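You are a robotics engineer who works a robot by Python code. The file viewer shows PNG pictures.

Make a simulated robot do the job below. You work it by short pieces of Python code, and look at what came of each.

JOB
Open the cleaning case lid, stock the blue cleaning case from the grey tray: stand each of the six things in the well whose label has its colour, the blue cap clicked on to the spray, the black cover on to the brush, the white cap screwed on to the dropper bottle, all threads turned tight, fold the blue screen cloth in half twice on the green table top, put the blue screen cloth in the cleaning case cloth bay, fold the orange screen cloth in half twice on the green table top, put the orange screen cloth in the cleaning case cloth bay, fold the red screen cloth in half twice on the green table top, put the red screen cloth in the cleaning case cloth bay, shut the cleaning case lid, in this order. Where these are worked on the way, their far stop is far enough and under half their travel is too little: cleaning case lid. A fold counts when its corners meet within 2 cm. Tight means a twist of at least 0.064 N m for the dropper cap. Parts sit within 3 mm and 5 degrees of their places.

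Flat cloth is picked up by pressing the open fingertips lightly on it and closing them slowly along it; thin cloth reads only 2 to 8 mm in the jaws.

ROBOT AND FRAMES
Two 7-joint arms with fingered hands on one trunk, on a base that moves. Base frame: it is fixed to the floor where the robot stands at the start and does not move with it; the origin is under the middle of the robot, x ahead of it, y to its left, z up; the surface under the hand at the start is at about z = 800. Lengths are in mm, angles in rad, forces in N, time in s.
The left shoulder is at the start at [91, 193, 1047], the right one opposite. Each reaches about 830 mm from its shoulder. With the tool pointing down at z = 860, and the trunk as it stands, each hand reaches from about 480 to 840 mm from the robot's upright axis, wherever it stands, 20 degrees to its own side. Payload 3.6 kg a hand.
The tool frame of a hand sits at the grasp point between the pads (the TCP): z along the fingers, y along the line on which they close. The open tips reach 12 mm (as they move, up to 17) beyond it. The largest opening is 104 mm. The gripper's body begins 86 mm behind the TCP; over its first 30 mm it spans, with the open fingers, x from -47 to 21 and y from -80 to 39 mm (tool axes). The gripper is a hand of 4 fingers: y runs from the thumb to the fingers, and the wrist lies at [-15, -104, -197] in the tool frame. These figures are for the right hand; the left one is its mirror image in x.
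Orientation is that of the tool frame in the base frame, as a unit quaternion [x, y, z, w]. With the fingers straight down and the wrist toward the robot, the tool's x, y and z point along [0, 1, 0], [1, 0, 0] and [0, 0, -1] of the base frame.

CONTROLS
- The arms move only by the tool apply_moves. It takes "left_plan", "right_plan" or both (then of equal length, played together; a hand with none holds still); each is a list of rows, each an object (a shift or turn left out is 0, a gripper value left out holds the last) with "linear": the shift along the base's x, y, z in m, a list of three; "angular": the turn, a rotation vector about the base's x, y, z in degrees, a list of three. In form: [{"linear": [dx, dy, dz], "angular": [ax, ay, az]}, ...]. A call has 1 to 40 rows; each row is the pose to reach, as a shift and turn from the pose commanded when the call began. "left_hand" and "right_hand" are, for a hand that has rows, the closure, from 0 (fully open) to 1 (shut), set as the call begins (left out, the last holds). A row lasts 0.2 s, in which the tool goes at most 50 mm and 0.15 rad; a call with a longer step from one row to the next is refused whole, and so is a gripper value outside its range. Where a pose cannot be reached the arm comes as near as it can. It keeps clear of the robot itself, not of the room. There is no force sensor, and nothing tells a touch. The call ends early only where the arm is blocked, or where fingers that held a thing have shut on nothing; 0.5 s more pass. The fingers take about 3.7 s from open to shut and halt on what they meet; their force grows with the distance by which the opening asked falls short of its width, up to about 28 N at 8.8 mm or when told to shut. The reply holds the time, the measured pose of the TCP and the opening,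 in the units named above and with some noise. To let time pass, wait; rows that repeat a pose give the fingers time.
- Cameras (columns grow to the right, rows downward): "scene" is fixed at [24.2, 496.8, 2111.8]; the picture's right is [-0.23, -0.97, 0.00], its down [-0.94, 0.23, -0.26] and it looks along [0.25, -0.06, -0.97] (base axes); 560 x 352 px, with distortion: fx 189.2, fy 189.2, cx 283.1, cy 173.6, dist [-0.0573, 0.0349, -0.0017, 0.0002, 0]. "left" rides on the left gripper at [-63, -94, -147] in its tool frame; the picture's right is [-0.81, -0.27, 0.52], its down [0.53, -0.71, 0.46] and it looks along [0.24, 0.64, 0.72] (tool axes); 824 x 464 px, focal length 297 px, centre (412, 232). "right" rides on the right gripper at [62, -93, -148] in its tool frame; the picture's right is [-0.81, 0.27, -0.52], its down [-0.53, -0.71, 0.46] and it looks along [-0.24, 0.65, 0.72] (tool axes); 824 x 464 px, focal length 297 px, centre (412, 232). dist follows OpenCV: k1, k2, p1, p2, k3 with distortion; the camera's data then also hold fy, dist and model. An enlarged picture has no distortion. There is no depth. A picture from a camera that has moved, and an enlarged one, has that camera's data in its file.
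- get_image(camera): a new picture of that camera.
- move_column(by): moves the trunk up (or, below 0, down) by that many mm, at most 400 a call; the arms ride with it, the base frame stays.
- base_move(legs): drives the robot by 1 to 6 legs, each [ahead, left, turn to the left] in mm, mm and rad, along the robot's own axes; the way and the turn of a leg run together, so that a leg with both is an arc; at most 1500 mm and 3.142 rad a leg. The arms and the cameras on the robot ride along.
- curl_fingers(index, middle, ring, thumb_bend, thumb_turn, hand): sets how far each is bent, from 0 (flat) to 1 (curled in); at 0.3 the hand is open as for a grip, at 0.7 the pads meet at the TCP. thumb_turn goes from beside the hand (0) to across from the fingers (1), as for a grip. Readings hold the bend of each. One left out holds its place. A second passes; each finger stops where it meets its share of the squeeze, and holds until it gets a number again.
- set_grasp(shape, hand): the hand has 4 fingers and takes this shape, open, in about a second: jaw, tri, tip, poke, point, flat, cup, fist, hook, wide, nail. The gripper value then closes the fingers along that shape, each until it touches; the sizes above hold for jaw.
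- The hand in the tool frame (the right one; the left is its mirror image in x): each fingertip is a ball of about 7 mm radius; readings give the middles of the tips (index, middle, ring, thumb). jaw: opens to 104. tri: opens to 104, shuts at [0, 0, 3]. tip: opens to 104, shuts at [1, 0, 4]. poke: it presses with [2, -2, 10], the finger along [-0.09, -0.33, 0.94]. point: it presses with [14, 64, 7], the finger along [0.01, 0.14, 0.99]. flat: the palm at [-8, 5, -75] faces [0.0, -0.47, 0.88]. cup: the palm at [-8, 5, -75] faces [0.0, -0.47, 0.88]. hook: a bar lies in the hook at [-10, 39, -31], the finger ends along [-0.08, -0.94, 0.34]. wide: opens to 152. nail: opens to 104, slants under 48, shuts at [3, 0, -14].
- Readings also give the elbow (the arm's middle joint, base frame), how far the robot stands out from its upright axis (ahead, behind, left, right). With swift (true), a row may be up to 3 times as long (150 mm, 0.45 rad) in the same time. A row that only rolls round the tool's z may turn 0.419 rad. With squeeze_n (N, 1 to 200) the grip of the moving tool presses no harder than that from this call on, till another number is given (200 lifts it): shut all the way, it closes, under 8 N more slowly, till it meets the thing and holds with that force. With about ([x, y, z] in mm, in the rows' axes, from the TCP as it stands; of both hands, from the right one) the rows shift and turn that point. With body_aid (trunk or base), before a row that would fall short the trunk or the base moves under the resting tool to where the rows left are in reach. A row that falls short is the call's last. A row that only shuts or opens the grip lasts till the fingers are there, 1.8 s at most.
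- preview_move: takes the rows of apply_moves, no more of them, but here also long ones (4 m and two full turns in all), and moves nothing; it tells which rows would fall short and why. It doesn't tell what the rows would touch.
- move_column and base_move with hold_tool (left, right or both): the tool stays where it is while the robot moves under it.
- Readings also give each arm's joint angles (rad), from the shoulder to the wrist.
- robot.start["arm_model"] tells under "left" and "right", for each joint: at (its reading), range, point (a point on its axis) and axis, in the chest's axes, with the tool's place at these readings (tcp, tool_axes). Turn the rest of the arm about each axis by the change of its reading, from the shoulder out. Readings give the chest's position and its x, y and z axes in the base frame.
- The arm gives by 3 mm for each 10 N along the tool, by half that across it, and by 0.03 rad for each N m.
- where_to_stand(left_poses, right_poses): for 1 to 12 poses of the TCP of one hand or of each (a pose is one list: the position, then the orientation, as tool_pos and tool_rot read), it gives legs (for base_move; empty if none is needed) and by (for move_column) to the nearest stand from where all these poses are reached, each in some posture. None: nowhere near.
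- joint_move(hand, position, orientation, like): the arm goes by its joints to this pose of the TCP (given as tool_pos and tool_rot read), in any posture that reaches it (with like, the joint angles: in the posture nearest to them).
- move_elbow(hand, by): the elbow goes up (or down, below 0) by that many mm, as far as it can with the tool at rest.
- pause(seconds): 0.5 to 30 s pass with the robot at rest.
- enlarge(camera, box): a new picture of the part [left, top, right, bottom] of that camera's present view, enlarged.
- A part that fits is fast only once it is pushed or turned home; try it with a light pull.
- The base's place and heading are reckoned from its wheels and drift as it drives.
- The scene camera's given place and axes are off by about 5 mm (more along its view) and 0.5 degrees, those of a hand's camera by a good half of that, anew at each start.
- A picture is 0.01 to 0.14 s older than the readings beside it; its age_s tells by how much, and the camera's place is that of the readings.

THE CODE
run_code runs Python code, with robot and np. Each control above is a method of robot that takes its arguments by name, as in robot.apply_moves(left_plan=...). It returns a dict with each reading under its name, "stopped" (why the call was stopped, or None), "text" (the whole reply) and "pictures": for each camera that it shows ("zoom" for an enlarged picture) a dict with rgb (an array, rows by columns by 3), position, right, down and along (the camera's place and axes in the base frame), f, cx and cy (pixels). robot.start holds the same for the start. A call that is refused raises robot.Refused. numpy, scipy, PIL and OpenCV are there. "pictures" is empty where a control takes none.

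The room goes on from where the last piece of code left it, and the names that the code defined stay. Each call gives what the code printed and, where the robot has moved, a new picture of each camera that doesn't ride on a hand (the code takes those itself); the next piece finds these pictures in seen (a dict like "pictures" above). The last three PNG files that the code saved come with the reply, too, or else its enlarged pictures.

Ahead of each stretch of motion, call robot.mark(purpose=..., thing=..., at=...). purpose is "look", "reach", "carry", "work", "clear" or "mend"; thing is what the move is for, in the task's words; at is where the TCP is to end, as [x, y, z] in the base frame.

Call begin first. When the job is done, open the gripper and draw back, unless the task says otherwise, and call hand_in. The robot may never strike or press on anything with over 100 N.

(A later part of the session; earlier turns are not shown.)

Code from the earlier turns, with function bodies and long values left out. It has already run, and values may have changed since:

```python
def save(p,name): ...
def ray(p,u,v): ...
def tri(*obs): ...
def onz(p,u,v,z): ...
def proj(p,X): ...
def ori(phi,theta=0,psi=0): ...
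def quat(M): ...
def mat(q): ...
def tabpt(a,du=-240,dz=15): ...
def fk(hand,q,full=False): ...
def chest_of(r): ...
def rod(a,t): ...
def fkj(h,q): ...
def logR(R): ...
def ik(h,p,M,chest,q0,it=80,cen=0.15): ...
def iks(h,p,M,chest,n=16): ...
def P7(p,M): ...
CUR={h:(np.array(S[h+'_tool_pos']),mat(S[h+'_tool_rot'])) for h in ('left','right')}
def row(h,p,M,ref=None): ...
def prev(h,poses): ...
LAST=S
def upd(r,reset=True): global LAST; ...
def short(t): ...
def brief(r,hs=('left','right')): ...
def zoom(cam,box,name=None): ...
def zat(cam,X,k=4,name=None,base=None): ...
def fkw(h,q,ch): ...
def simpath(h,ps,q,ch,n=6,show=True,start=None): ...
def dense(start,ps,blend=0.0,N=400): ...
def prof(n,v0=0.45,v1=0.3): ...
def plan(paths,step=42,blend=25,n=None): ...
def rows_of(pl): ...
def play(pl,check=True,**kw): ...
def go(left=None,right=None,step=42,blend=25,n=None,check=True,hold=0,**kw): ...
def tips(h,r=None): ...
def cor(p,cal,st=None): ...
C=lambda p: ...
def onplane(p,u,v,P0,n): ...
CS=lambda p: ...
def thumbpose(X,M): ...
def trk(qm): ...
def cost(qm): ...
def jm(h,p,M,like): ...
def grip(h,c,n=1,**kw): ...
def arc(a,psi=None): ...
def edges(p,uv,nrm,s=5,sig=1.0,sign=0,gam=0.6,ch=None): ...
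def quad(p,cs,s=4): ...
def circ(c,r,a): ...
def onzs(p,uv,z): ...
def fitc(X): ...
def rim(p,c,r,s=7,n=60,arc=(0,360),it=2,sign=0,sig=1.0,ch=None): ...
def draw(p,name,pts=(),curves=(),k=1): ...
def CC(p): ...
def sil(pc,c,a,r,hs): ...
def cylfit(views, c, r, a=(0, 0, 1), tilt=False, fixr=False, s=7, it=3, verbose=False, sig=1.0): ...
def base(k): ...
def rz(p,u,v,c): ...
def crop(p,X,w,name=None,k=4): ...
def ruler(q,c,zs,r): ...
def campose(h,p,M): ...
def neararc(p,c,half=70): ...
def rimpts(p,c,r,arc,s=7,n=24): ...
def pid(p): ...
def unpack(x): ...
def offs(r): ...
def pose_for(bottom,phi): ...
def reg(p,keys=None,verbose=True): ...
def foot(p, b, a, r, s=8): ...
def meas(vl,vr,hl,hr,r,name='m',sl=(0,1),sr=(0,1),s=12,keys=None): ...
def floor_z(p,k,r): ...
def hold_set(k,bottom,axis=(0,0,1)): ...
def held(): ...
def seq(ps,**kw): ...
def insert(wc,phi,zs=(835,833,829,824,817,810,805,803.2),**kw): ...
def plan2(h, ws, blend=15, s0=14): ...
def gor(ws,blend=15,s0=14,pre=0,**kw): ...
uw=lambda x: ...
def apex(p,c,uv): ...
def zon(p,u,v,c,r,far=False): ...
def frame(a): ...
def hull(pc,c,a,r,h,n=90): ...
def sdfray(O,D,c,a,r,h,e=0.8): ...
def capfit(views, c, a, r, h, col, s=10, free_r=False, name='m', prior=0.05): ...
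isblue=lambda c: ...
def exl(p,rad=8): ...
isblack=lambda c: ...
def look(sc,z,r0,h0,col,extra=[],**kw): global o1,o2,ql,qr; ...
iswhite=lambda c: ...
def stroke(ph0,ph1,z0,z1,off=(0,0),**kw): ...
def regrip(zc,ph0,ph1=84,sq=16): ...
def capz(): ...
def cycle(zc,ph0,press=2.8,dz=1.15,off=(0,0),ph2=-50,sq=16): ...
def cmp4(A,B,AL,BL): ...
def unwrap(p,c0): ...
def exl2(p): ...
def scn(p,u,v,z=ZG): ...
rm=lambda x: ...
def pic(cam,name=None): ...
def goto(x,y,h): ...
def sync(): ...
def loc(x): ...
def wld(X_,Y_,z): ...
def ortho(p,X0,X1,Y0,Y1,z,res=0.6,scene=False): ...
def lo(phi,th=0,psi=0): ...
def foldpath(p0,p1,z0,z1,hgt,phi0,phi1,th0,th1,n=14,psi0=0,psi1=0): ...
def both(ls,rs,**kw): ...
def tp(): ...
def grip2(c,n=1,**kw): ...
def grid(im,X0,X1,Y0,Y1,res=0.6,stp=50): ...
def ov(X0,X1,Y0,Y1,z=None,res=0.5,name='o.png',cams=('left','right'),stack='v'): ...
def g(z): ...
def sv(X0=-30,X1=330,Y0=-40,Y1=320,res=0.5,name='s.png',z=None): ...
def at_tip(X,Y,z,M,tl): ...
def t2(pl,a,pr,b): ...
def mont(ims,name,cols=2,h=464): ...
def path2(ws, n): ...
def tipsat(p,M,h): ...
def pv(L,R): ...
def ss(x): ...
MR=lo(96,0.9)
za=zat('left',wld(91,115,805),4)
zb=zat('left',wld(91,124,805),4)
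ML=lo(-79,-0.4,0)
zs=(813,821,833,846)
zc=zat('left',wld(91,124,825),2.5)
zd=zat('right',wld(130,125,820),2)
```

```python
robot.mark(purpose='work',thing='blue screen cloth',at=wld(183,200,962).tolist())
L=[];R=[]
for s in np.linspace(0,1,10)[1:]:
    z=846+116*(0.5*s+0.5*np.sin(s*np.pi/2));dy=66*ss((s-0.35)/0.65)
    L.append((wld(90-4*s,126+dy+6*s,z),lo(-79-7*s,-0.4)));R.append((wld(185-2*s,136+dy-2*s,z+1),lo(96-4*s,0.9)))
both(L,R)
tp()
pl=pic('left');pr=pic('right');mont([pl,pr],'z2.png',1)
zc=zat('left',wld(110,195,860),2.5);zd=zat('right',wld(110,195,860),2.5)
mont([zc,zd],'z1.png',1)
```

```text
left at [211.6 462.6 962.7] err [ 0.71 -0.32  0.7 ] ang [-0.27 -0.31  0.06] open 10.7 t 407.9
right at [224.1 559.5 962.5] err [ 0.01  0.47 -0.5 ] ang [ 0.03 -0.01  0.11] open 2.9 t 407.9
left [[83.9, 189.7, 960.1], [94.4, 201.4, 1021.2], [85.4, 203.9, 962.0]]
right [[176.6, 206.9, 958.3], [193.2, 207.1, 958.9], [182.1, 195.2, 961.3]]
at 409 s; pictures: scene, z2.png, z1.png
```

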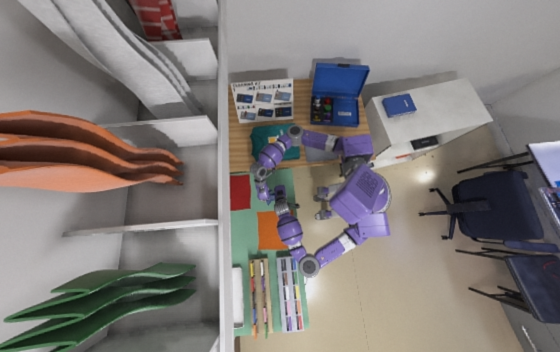

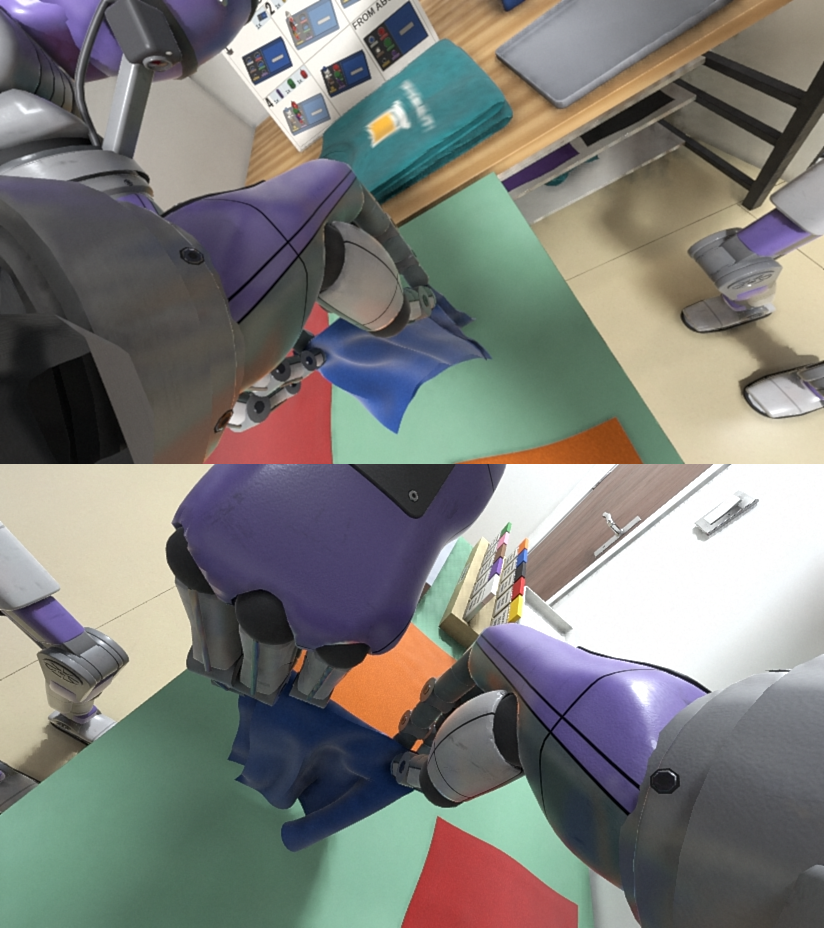

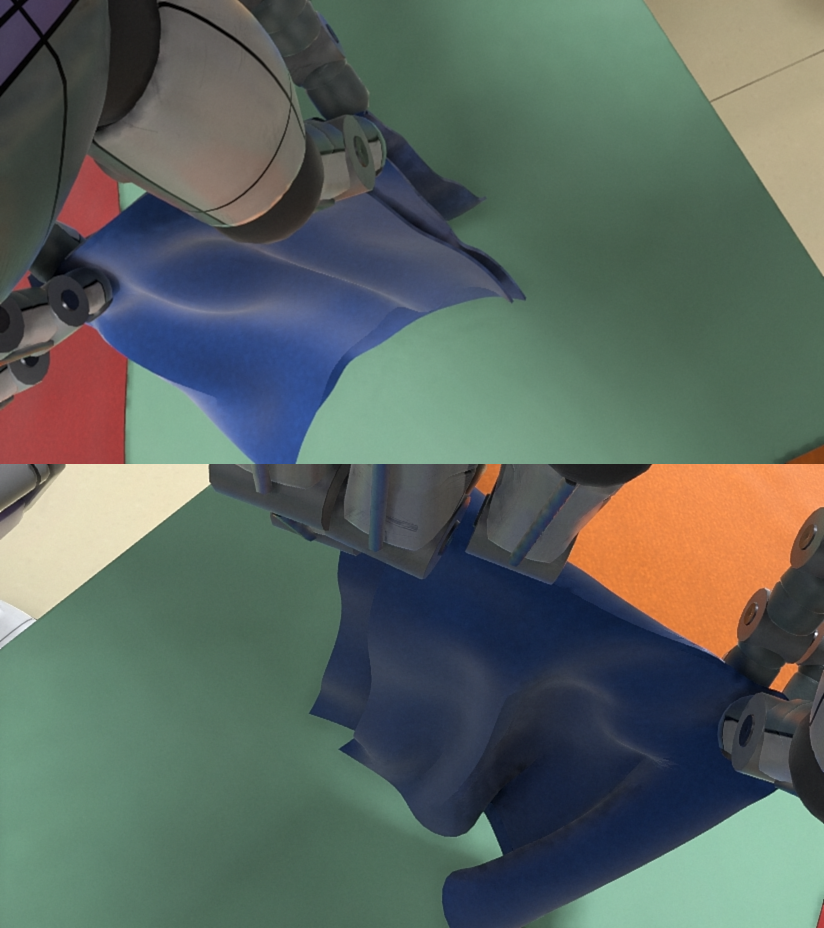

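```python
X,res=tri((zc,484,198),(zd,310,249));print('B right',loc(X),X[2].round(1),res)
for h in CUR: print(h,loc(CUR[h][0]),CUR[h][0][2])
pl=pic('left');pr=pic('right');mont([pl,pr],'z2.png',1)
zz=sv(-10,280,40,340)
```

```text
B right [ 86.84 184.23] 834.0 [0.81 0.81]
left [ 86. 198.] 962.0
right [183. 200.] 963.0
at 409 s; pictures: z2.png, s.png
```

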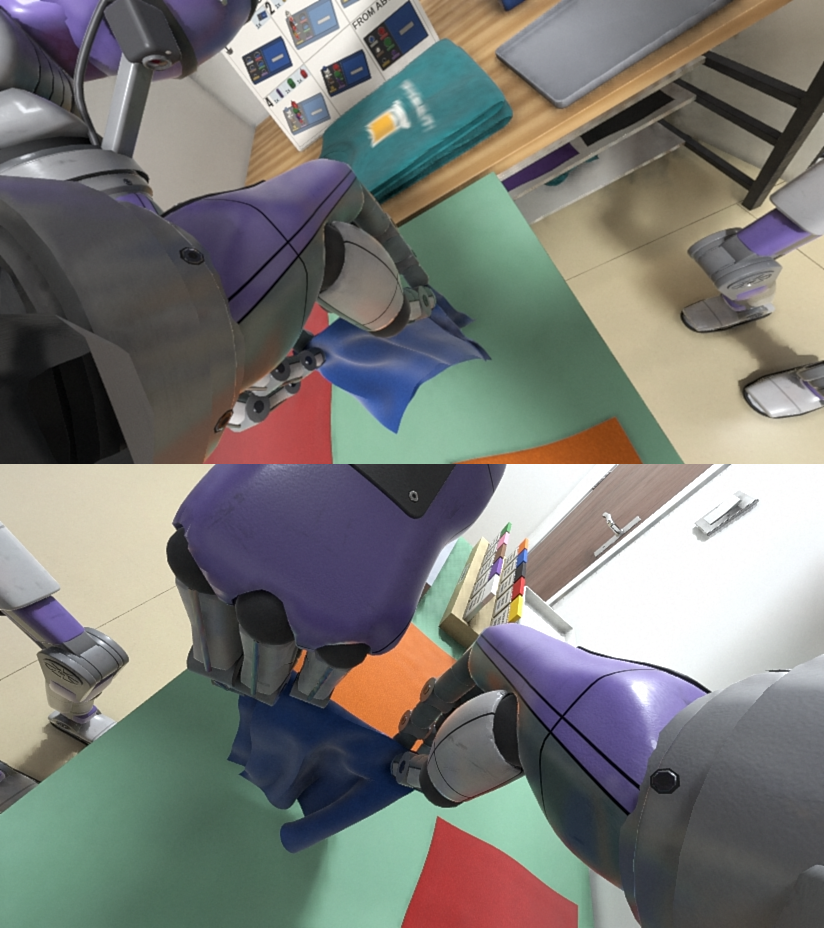

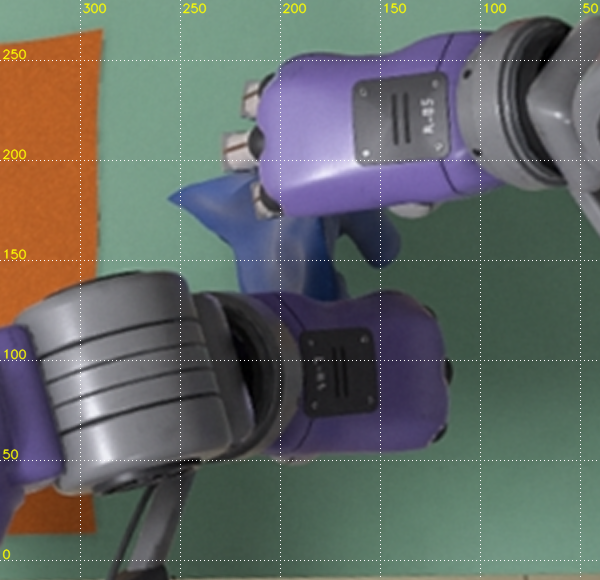

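```python
robot.mark(purpose='work',thing='blue screen cloth',at=wld(183,226,822).tolist())
from scipy.interpolate import PchipInterpolator
def curve(ws,n,cols=(0,1),ease=0.5):
    ws=np.array(ws,float);d=np.r_[0,np.cumsum(np.linalg.norm(np.diff(ws[:,list(cols)],axis=0),axis=1))]
    s=np.linspace(0,1,n+1)[1:];s=(1-ease)*s+ease*ss(s)
    return PchipInterpolator(d,ws)(s*d[-1])
Q=np.vstack([curve([(199,962,0),(125,964,0),(62,956,0),(45,938,0)],9),curve([(45,938,0),(52,922,0),(75,914,1),(102,904,3),(150,868,9),(195,837,16),(226,823,20)],17,ease=0.3)])
L=[(wld(85,y-1,z),lo(-86,-0.4+t)) for y,z,t in Q];R=[(wld(184,y+1,z+1),lo(92,0.9-t)) for y,z,t in Q]
both(L,R)
tp()
pl=pic('left');pr=pic('right');mont([pl,pr],'z2.png',1)
zz=sv(20,260,40,320)
```

```text
left at [183.8 465.8 823.3] err [-0.27 -0.35  0.3 ] ang [ 0.05  0.21 -0.01] open 10.7 t 414.7
right at [197.9 564.3 824. ] err [0.32 0.05 0.  ] ang [ 0.04  0.01 -0.06] open 2.1 t 414.7
left [[82.8, 217.2, 823.3], [91.6, 248.6, 877.3], [84.3, 231.3, 820.4]]
right [[177.3, 231.7, 817.6], [194.7, 231.4, 819.8], [182.8, 221.7, 824.5]]
at 415 s; pictures: scene, z2.png, s.png
```

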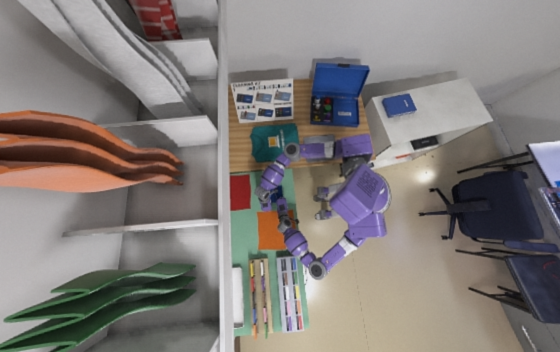

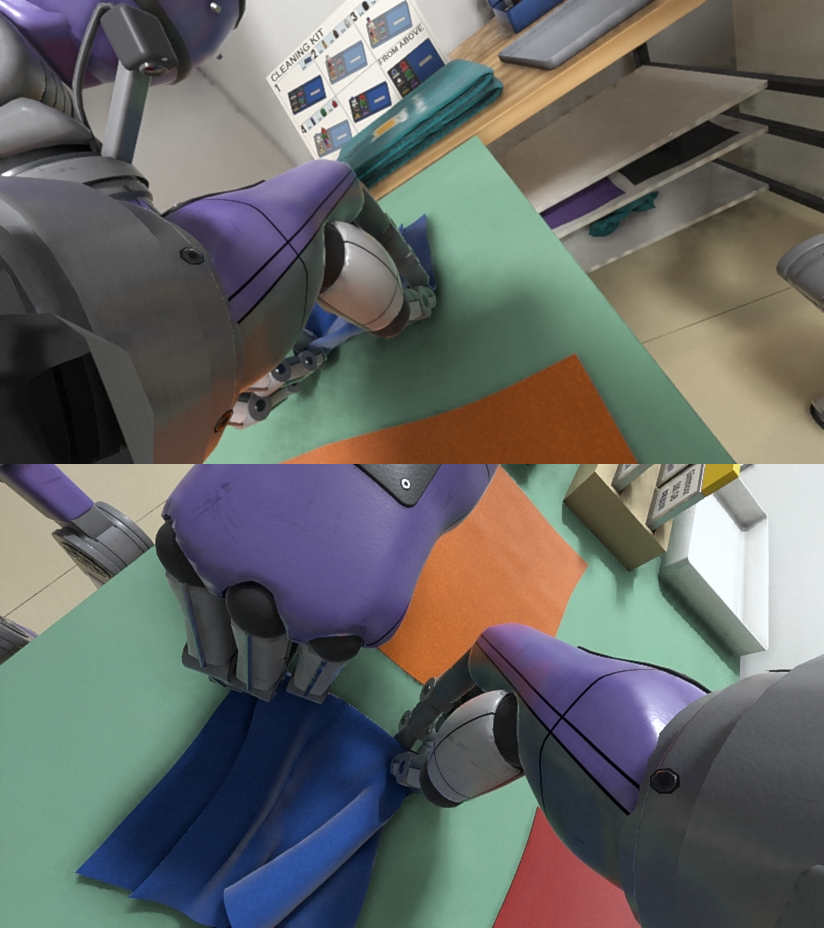

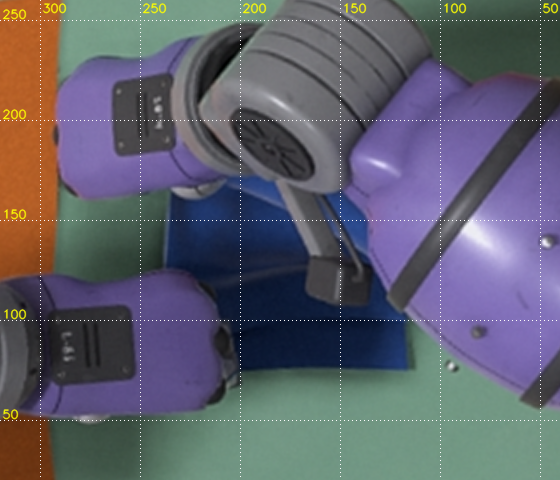

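```python
robot.mark(purpose='clear',thing='blue screen cloth',at=wld(200,190,880).tolist())
ws=[(226,823.5,20),(228,825,20),(231,827,20),(235,830,19),(238,840,16),(238,855,11),(234,870,6),(228,880,2)]
L=[(wld(85-25*max(0,i-3)/4,y-1+20*max(0,i-3)/4,z+5*max(0,i-3)/4),lo(-86,-0.4+t)) for i,(y,z,t) in enumerate(ws)]
R=[(wld(184+16*max(0,i-3)/4,y+1-30*max(0,i-4)/3,z+1),lo(92,0.9-t)) for i,(y,z,t) in enumerate(ws)]
both(L,R,left_hand=0.68,right_hand=0.7)
P=ov(50,240,80,280,z=803,res=0.3,stack='h')
pl,pr=P['left'],P['right'];mont([pl,pr],'z2.png',1)
zz=sv(20,260,40,320)
```

```text
left at [158.6 445.1 885. ] err [0.17 0.2  0.  ] ang [0.16 0.21 0.3 ] open 32.5 t 417.9
right at [228.3 575.3 880.7] err [ 0.56 -0.37 -0.3 ] ang [0.08 0.28 0.19] open 30.2 t 417.9
at 418 s; pictures: scene, o.png, z2.png, s.png
```

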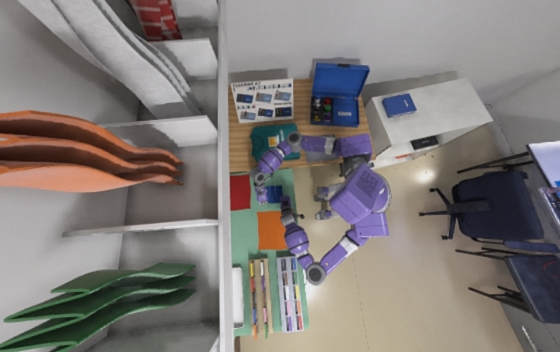

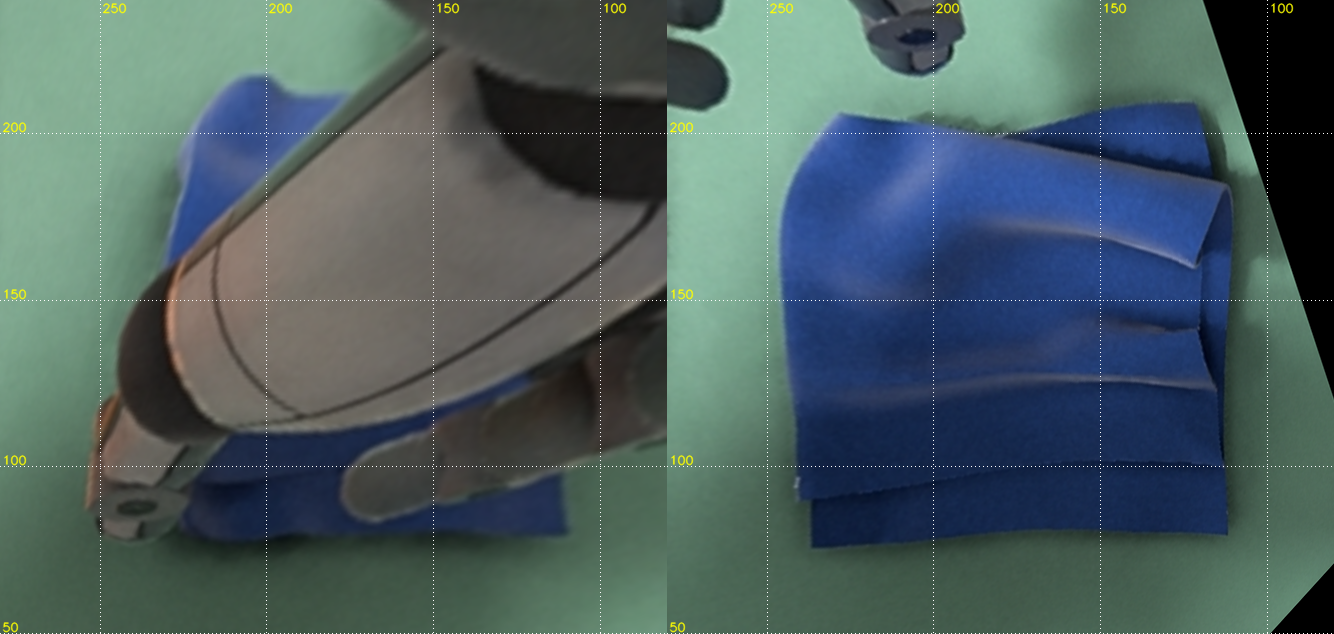

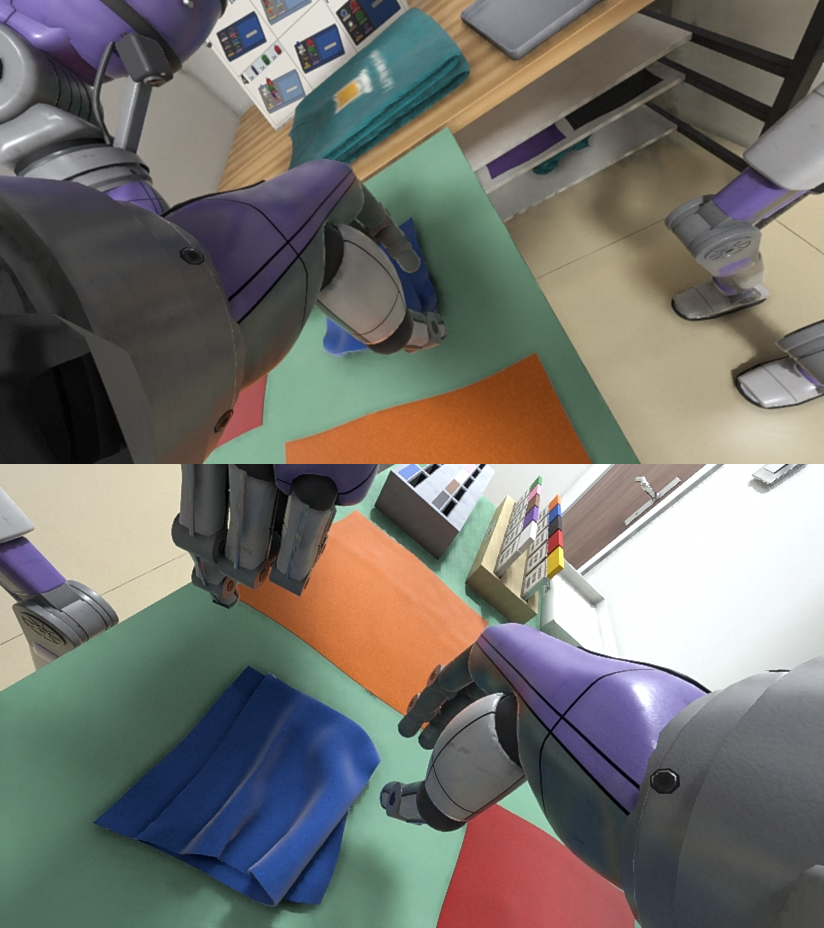

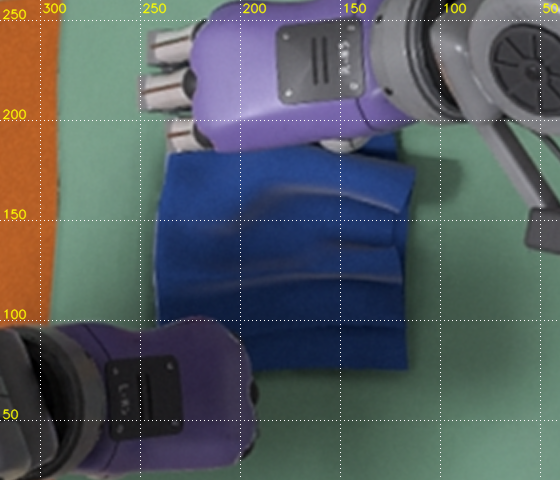

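```python
robot.mark(purpose='mend',thing='blue screen cloth',at=wld(198,150,820).tolist())
thR=LAST['right_fingertips'][3];M2=lo(90,16,0)
pR1=at_tip(169,130,832,M2,thR)[0];b1=np.r_[loc(pR1),pR1[2]];b0=np.r_[loc(CUR['right'][0]),CUR['right'][0][2]]
a0=np.r_[loc(CUR['left'][0]),CUR['left'][0][2]];a1=np.array([70,400,930.])
L=[];R=[]
for s in np.linspace(0,1,9)[1:]:
    e=ss(s);a=a0+(a1-a0)*e;b=b0+(b1-b0)*e
    L.append((wld(*a),lo(-86+40*e,1.6+8*e)));R.append((wld(*b),lo(92-2*e,-1.1+17.1*e)))
both(L,R)
play({'right':[at_tip(169,130,z,M2,thR) for z in (823,816,811.3)]+[at_tip(169+30*d,130+2*d,811.3,M2,thR) for d in (0.1,0.3,0.55,0.8,0.95,1)]})
tp()
P=ov(50,240,80,280,z=803,res=0.3,stack='h')
pl,pr=P['left'],P['right'];mont([pl,pr],'z2.png',1)
```

```text
left at [  8.6 478.4 929.9] err [-0.28 -0.31 -0.1 ] ang [ 0.05 -0.34  0.11] open 32.5 t 420.0
right at [269.6 537.5 841. ] err [-0.38  0.31 -0.32] ang [0.26 0.12 0.28] open 30.2 t 420.0
right at [272.2 566.7 822.2] err [-0.5  -0.43  1.58] ang [-0.08  0.15  0.17] open 30.7 t 422.0
left [[86.6, 382.0, 931.2], [66.1, 414.1, 975.8], [51.8, 417.7, 922.7]]
right [[192.4, 175.5, 823.0], [209.4, 177.1, 824.6], [197.4, 131.9, 812.3]]
at 422 s; pictures: scene, o.png, z2.png
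```

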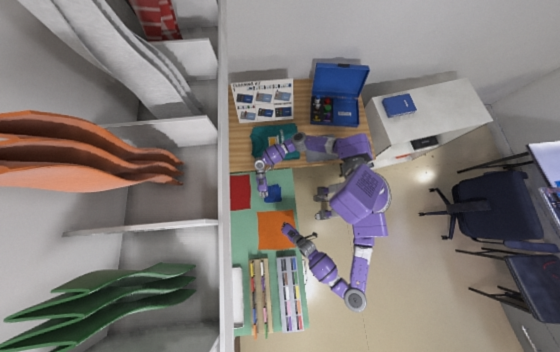

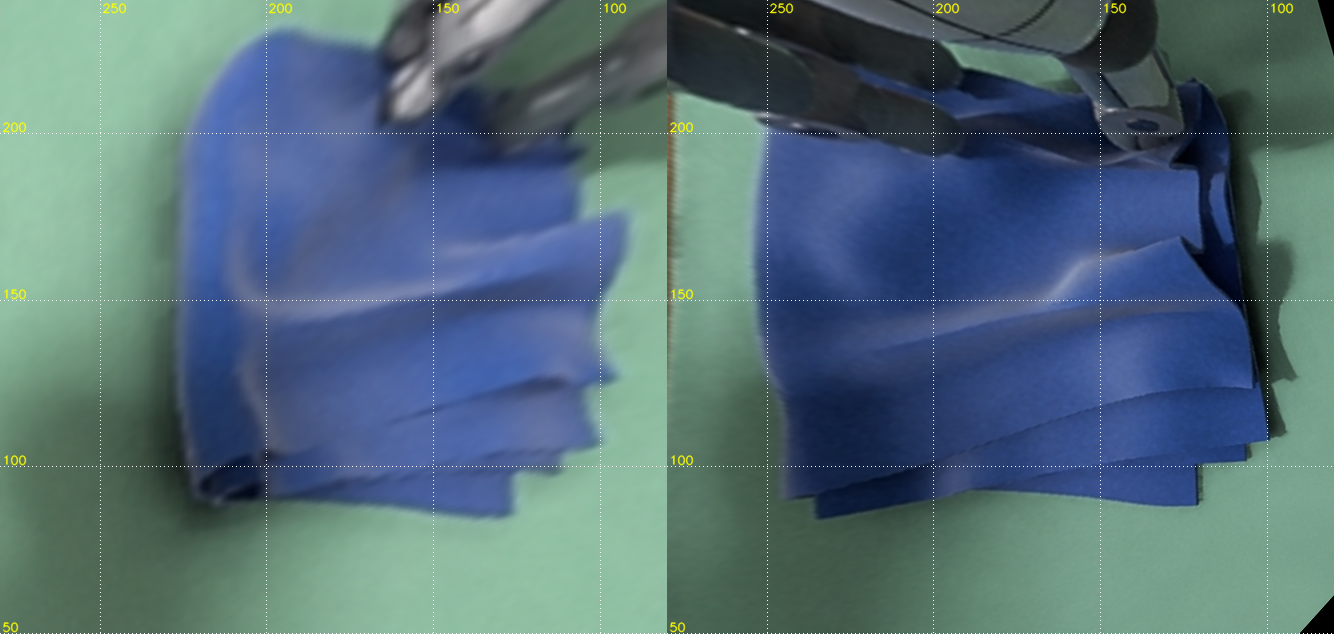

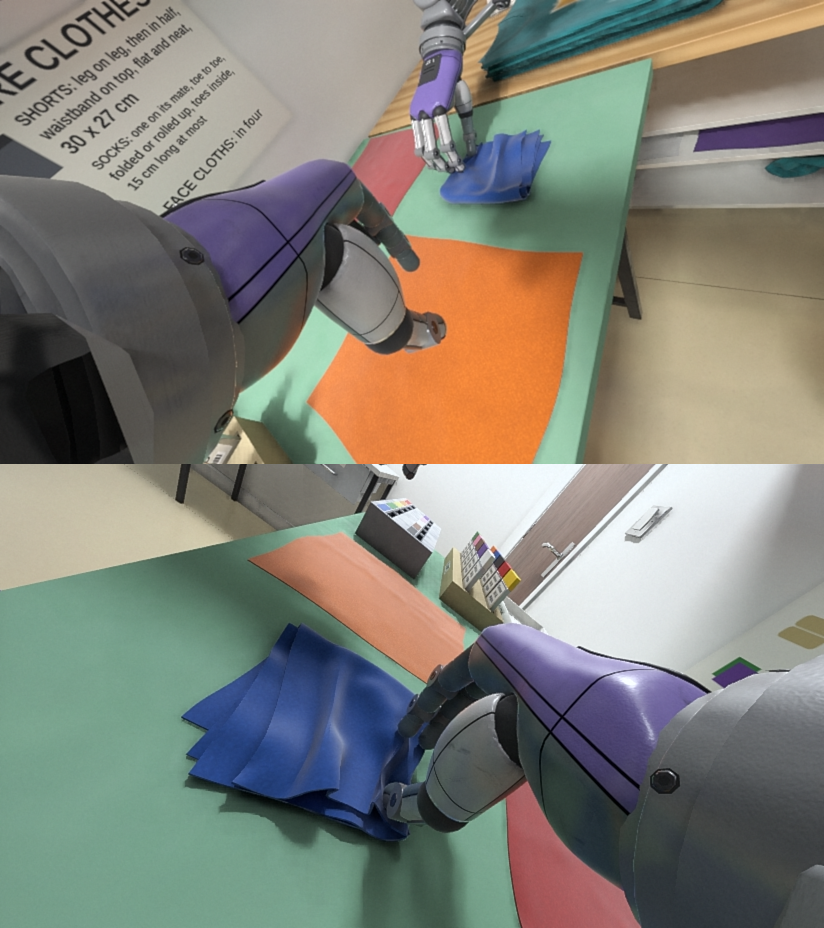

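```python
robot.mark(purpose='mend',thing='blue screen cloth',at=wld(95,152,820).tolist())
M2=lo(90,22,0)
ps=[at_tip(x,y,z,lo(90,t,0),thR) for x,y,z,t in ((198,132,819,17),(194,130,830,19),(175,126,838,21),(145,121,838,22),(122,118,831,22),(114.5,117,822,22),(114,117,815,22),(114,117,810.3,22))]
ps+=[at_tip(114-21*d,117+13*d,810.3,M2,thR) for d in (0.1,0.35,0.65,0.9,1)]
play({'right':ps})
tp()
P=ov(50,240,80,280,z=803,res=0.3,stack='h')
pl,pr=P['left'],P['right']
za=zat('left',wld(130,160,805),4);zb=zat('right',wld(100,130,805),2.5);mont([za,zb],'z2.png',1)
```

```text
right at [259.7 462.3 822.7] err [0.53 0.35 0.91] ang [ 0.36 -0.28 -0.08] open 28.6 t 425.1
left [[86.8, 381.8, 931.2], [66.4, 413.9, 975.8], [52.1, 417.5, 922.7]]
right [[87.4, 171.4, 825.6], [104.4, 172.7, 827.4], [94.1, 128.7, 810.9]]
at 425 s; pictures: scene, o.png, z2.png
```

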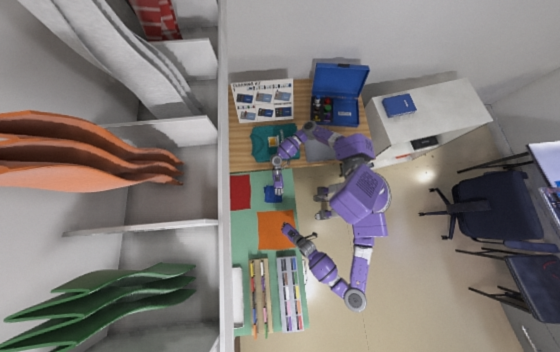

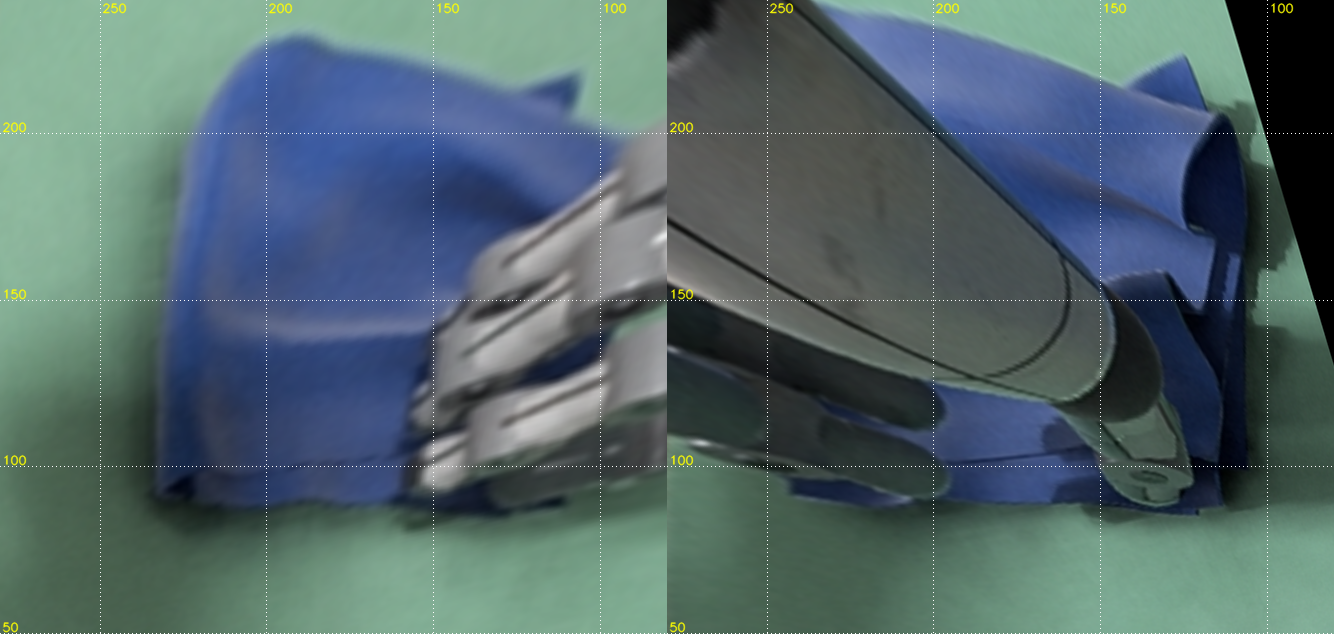

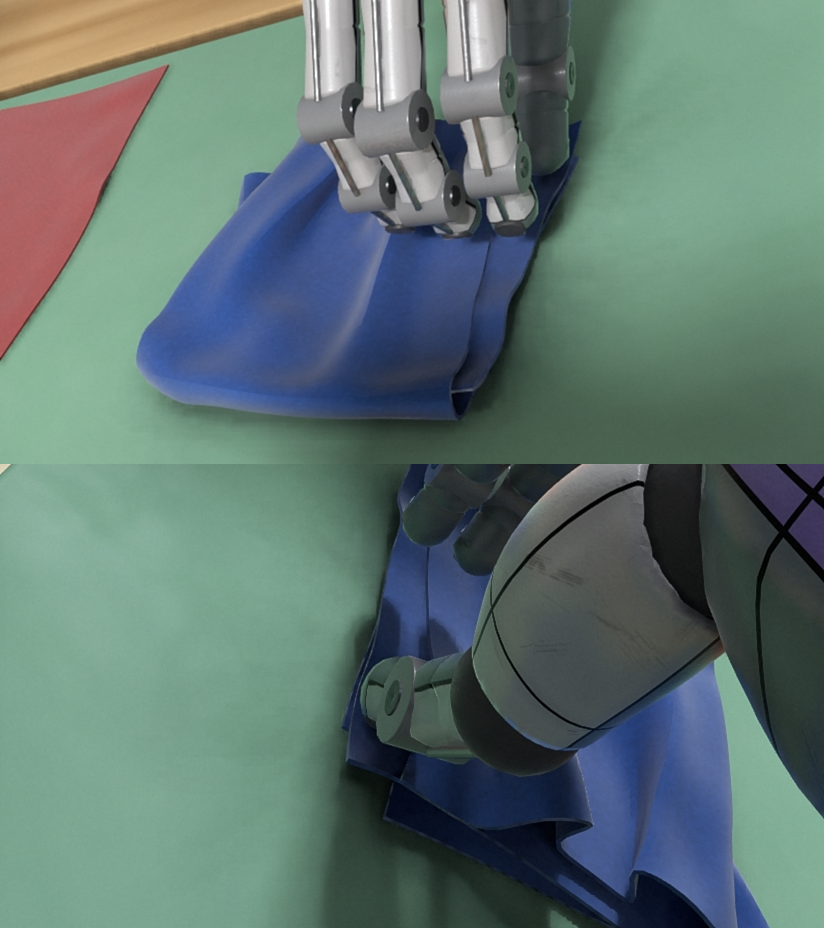

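```python
ps=[at_tip(x,y,z,M2,thR) for x,y,z in ((93,129,818),(98,122,825),(108,114,824),(113,112,816),(113,112,809.6))]
ps+=[at_tip(113-10*d,112+8*d,809.6,M2,thR) for d in (0.2,0.6,0.9,1)]
ps+=[at_tip(103,120,816,M2,thR),at_tip(104,122,828,lo(90,20,0),thR),at_tip(112,130,845,lo(90,15,0),thR),at_tip(126,145,860,lo(90,9,0),thR),at_tip(140,165,866,lo(90,4,0),thR),at_tip(148,185,866,lo(90,1,0),thR)]
play({'right':ps})
P=ov(50,240,80,280,z=803,res=0.3,stack='h')
pl,pr=P['left'],P['right']
za=zat('left',wld(130,160,805),4);zb=zat('right',wld(100,125,805),4);mont([za,zb],'z2.png',1)
zz=sv(20,260,40,320,res=0.4)
```

```text
right at [210.7 525.7 870.1] err [-0.01  0.39  0.6 ] ang [-0.24 -0.01  0.08] open 27.8 t 428.6
at 429 s; pictures: scene, o.png, z2.png, s.png
```

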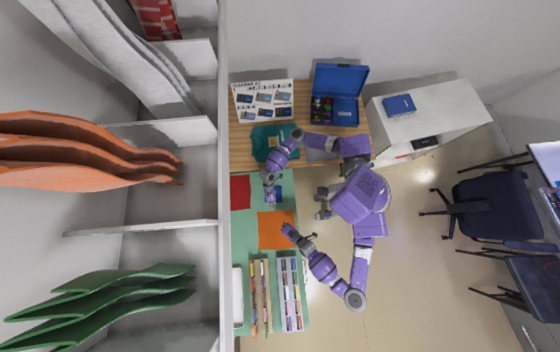

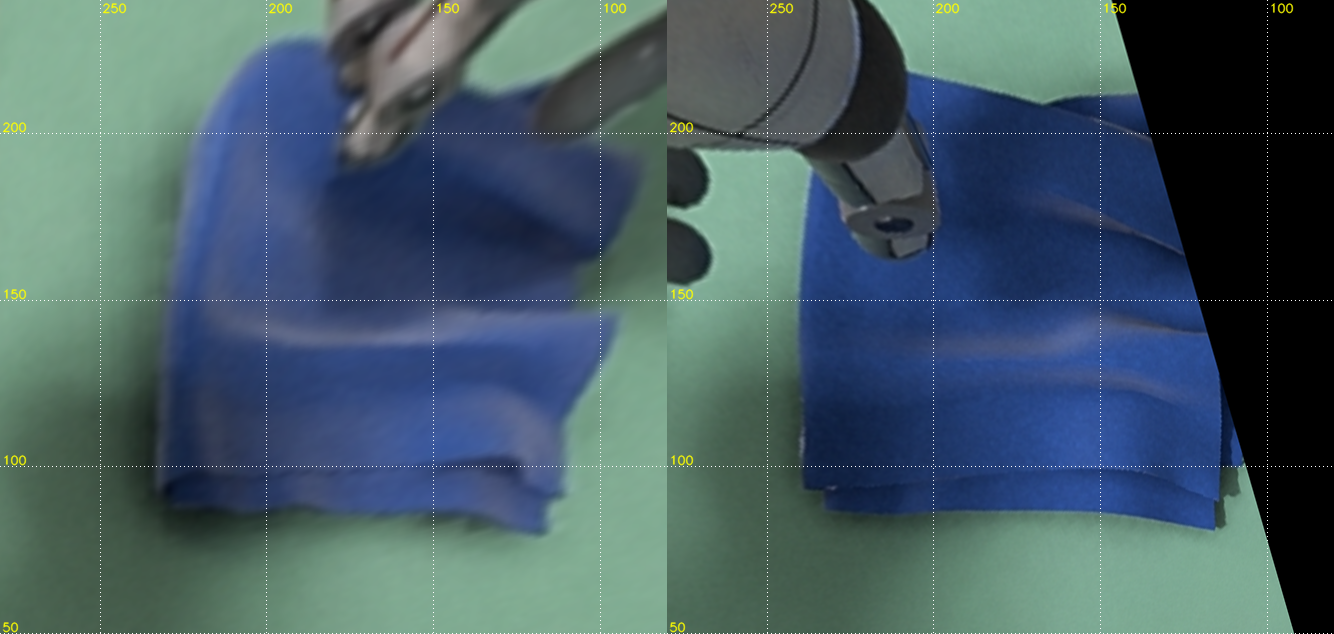

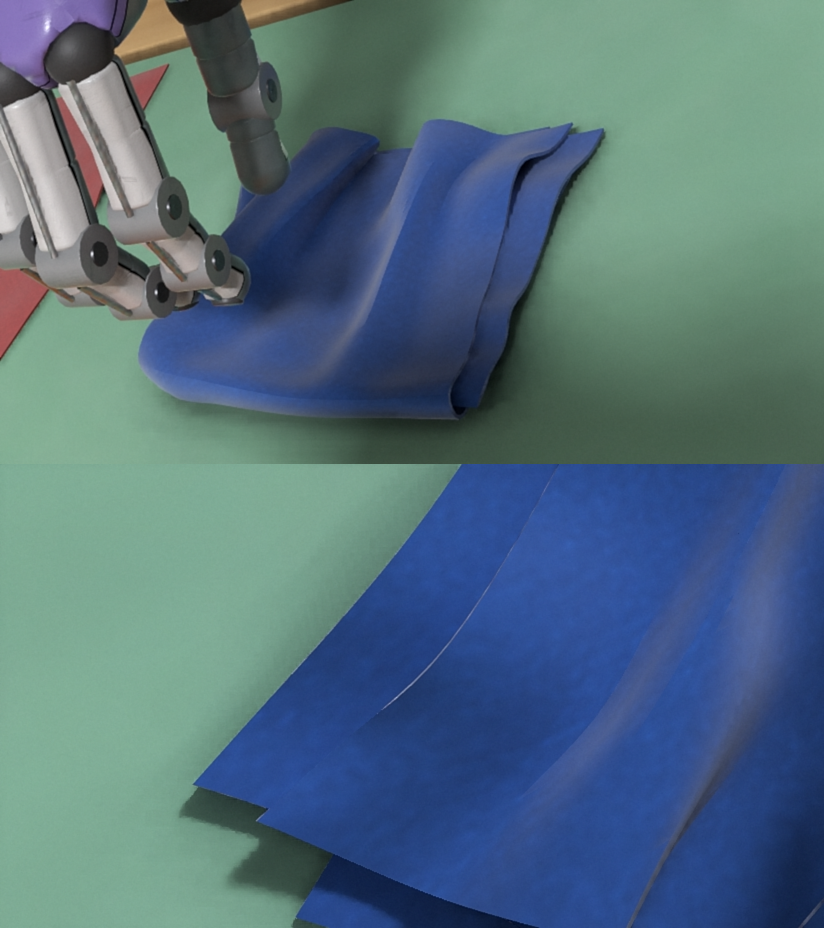

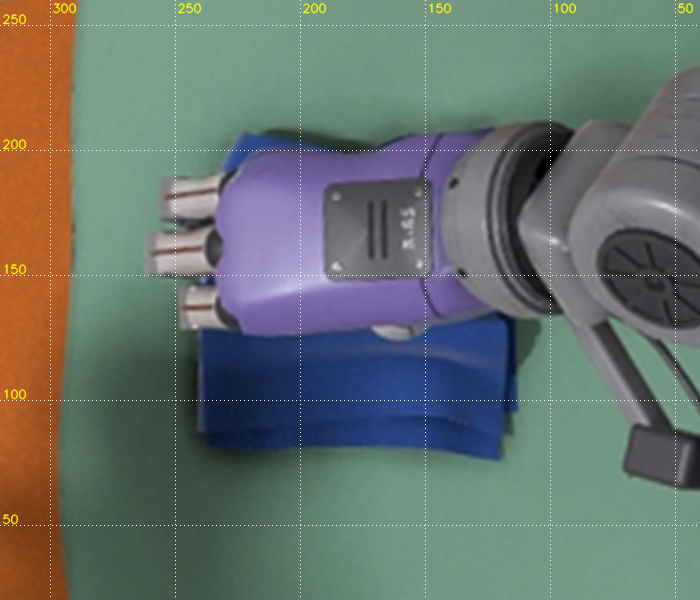

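```python
thR=[0.2,-37,2.8];M2=lo(90,16,0)
ps=[at_tip(x,y,z,lo(90,t,0),thR) for x,y,z,t in ((144,160,862,4),(134,140,853,8),(122,121,842,12),(114,110,831,15),(111,108,824,16),(111,108,822,16),(111,108,822,16))]
play({'right':ps},right_hand=0.43)
thR=LAST['right_fingertips'][3];print(thR)
play({'right':[at_tip(111,108.3,z,M2,thR) for z in (814,809)]})
tp()
za=zat('right',wld(105,112,803),5)
play({'right':[at_tip(111-10*d,108.3+8*d,809,M2,thR) for d in (0.2,0.6,0.9,1)]+[at_tip(101,115,815,M2,thR),at_tip(103,114,826,M2,thR),at_tip(112,118,842,lo(90,12,0),thR),at_tip(128,126,856,lo(90,6,0),thR)]})
P=ov(50,240,80,280,z=803,res=0.3,stack='h')
zb=zat('right',wld(95,115,803),5);mont([za,zb],'z2.png',1)
```

```text
right at [270.  479.3 835.1] err [0.64 0.13 0.21] ang [ 0.29 -0.13  0.03] open 62.1 t 430.0
[0.6, -37.1, 3.9]
right at [270.2 480.3 823.3] err [0.87 0.72 0.32] ang [ 0.13 -0.12  0.06] open 62.1 t 430.9
left [[86.9, 381.9, 931.2], [66.5, 413.9, 975.8], [52.2, 417.5, 922.7]]
right [[106.3, 178.0, 827.9], [123.0, 177.3, 829.3], [111.9, 107.5, 809.4]]
right at [253.7 499.5 863.7] err [ 1.07  0.06 -0.06] ang [0.02 0.02 0.06] open 61.1 t 433.1
at 433 s; pictures: scene, o.png, z2.png
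```

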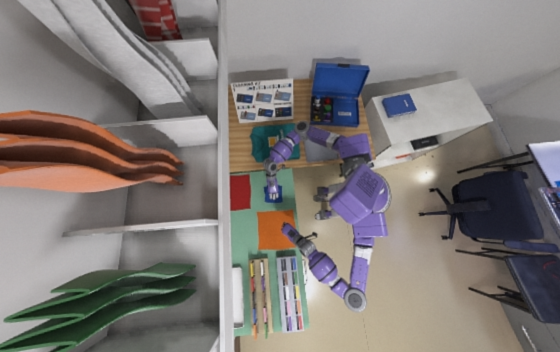

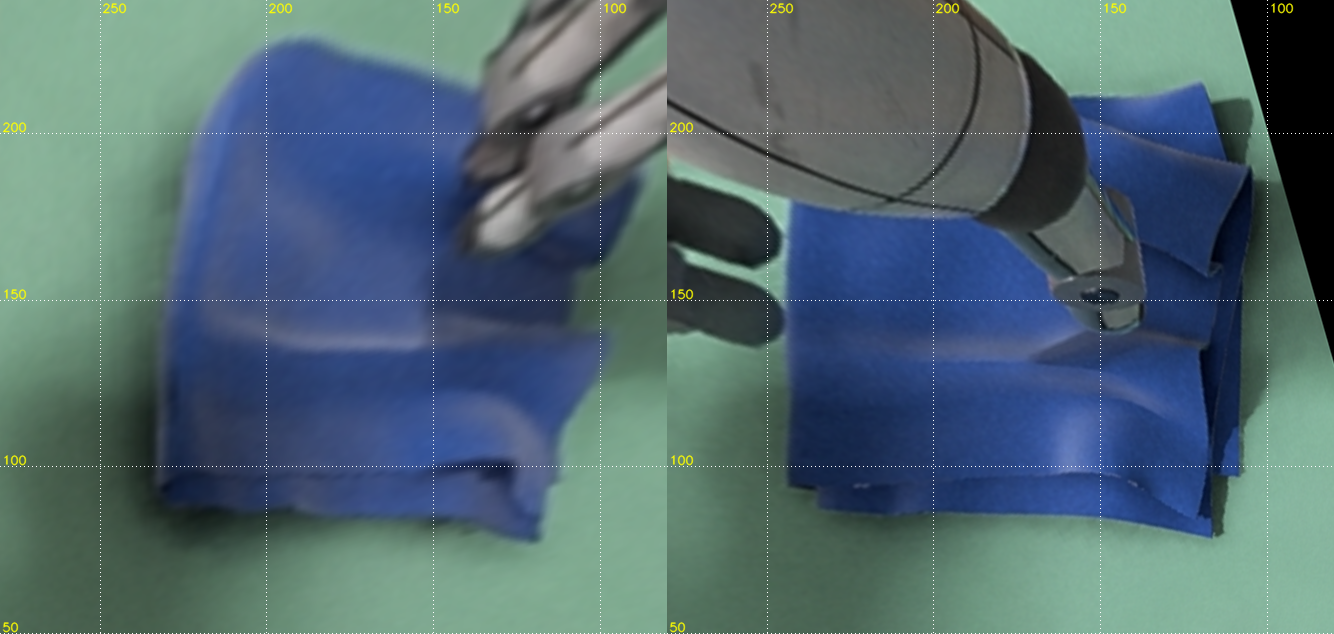

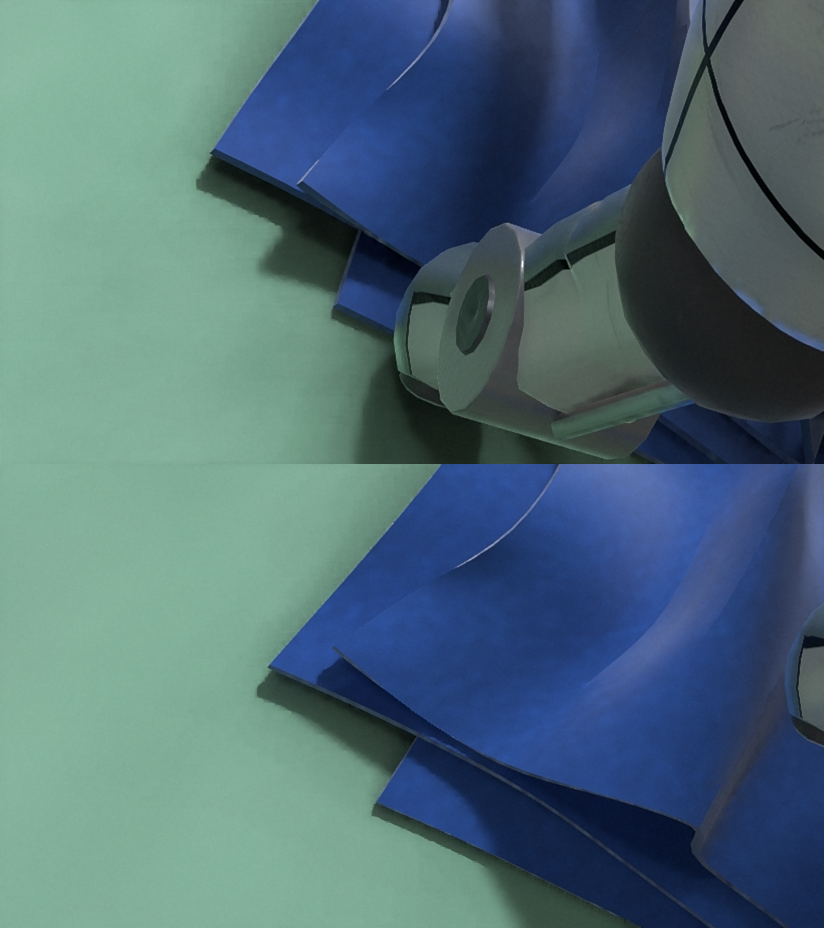

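```python
ps=[at_tip(x,y,z,lo(90,t,0),thR) for x,y,z,t in ((122,118,843,11),(115,111,828,15),(113,109.5,816,16),(113,109.5,807.3,16))]
ps+=[at_tip(113-13*d,109.5+1*d,807.3,M2,thR) for d in (0.15,0.45,0.8,1,1)]
play({'right':ps});tp()
za=zat('right',wld(95,112,803),5)
play({'right':[at_tip(100,110,814,M2,thR),at_tip(102,110,826,M2,thR),at_tip(112,118,842,lo(90,12,0),thR),at_tip(128,126,856,lo(90,6,0),thR)]})
P=ov(50,240,80,280,z=803,res=0.3,stack='h')
zb=zat('right',wld(95,115,803),5);mont([za,zb],'z2.png',1)
```

```text
right at [265.8 469.6 821.9] err [0.36 0.54 0.62] ang [ 0.05 -0.03  0.07] open 58.0 t 435.3
left [[86.9, 381.9, 931.1], [66.5, 413.9, 975.7], [52.2, 417.5, 922.6]]
right [[95.0, 180.7, 826.6], [111.7, 179.9, 827.9], [100.6, 109.7, 810.0]]
right at [252.9 499.6 863.4] err [ 0.27  0.16 -0.36] ang [ 0.03  0.18 -0.02] open 60.3 t 436.7
at 437 s; pictures: scene, o.png, z2.png
```

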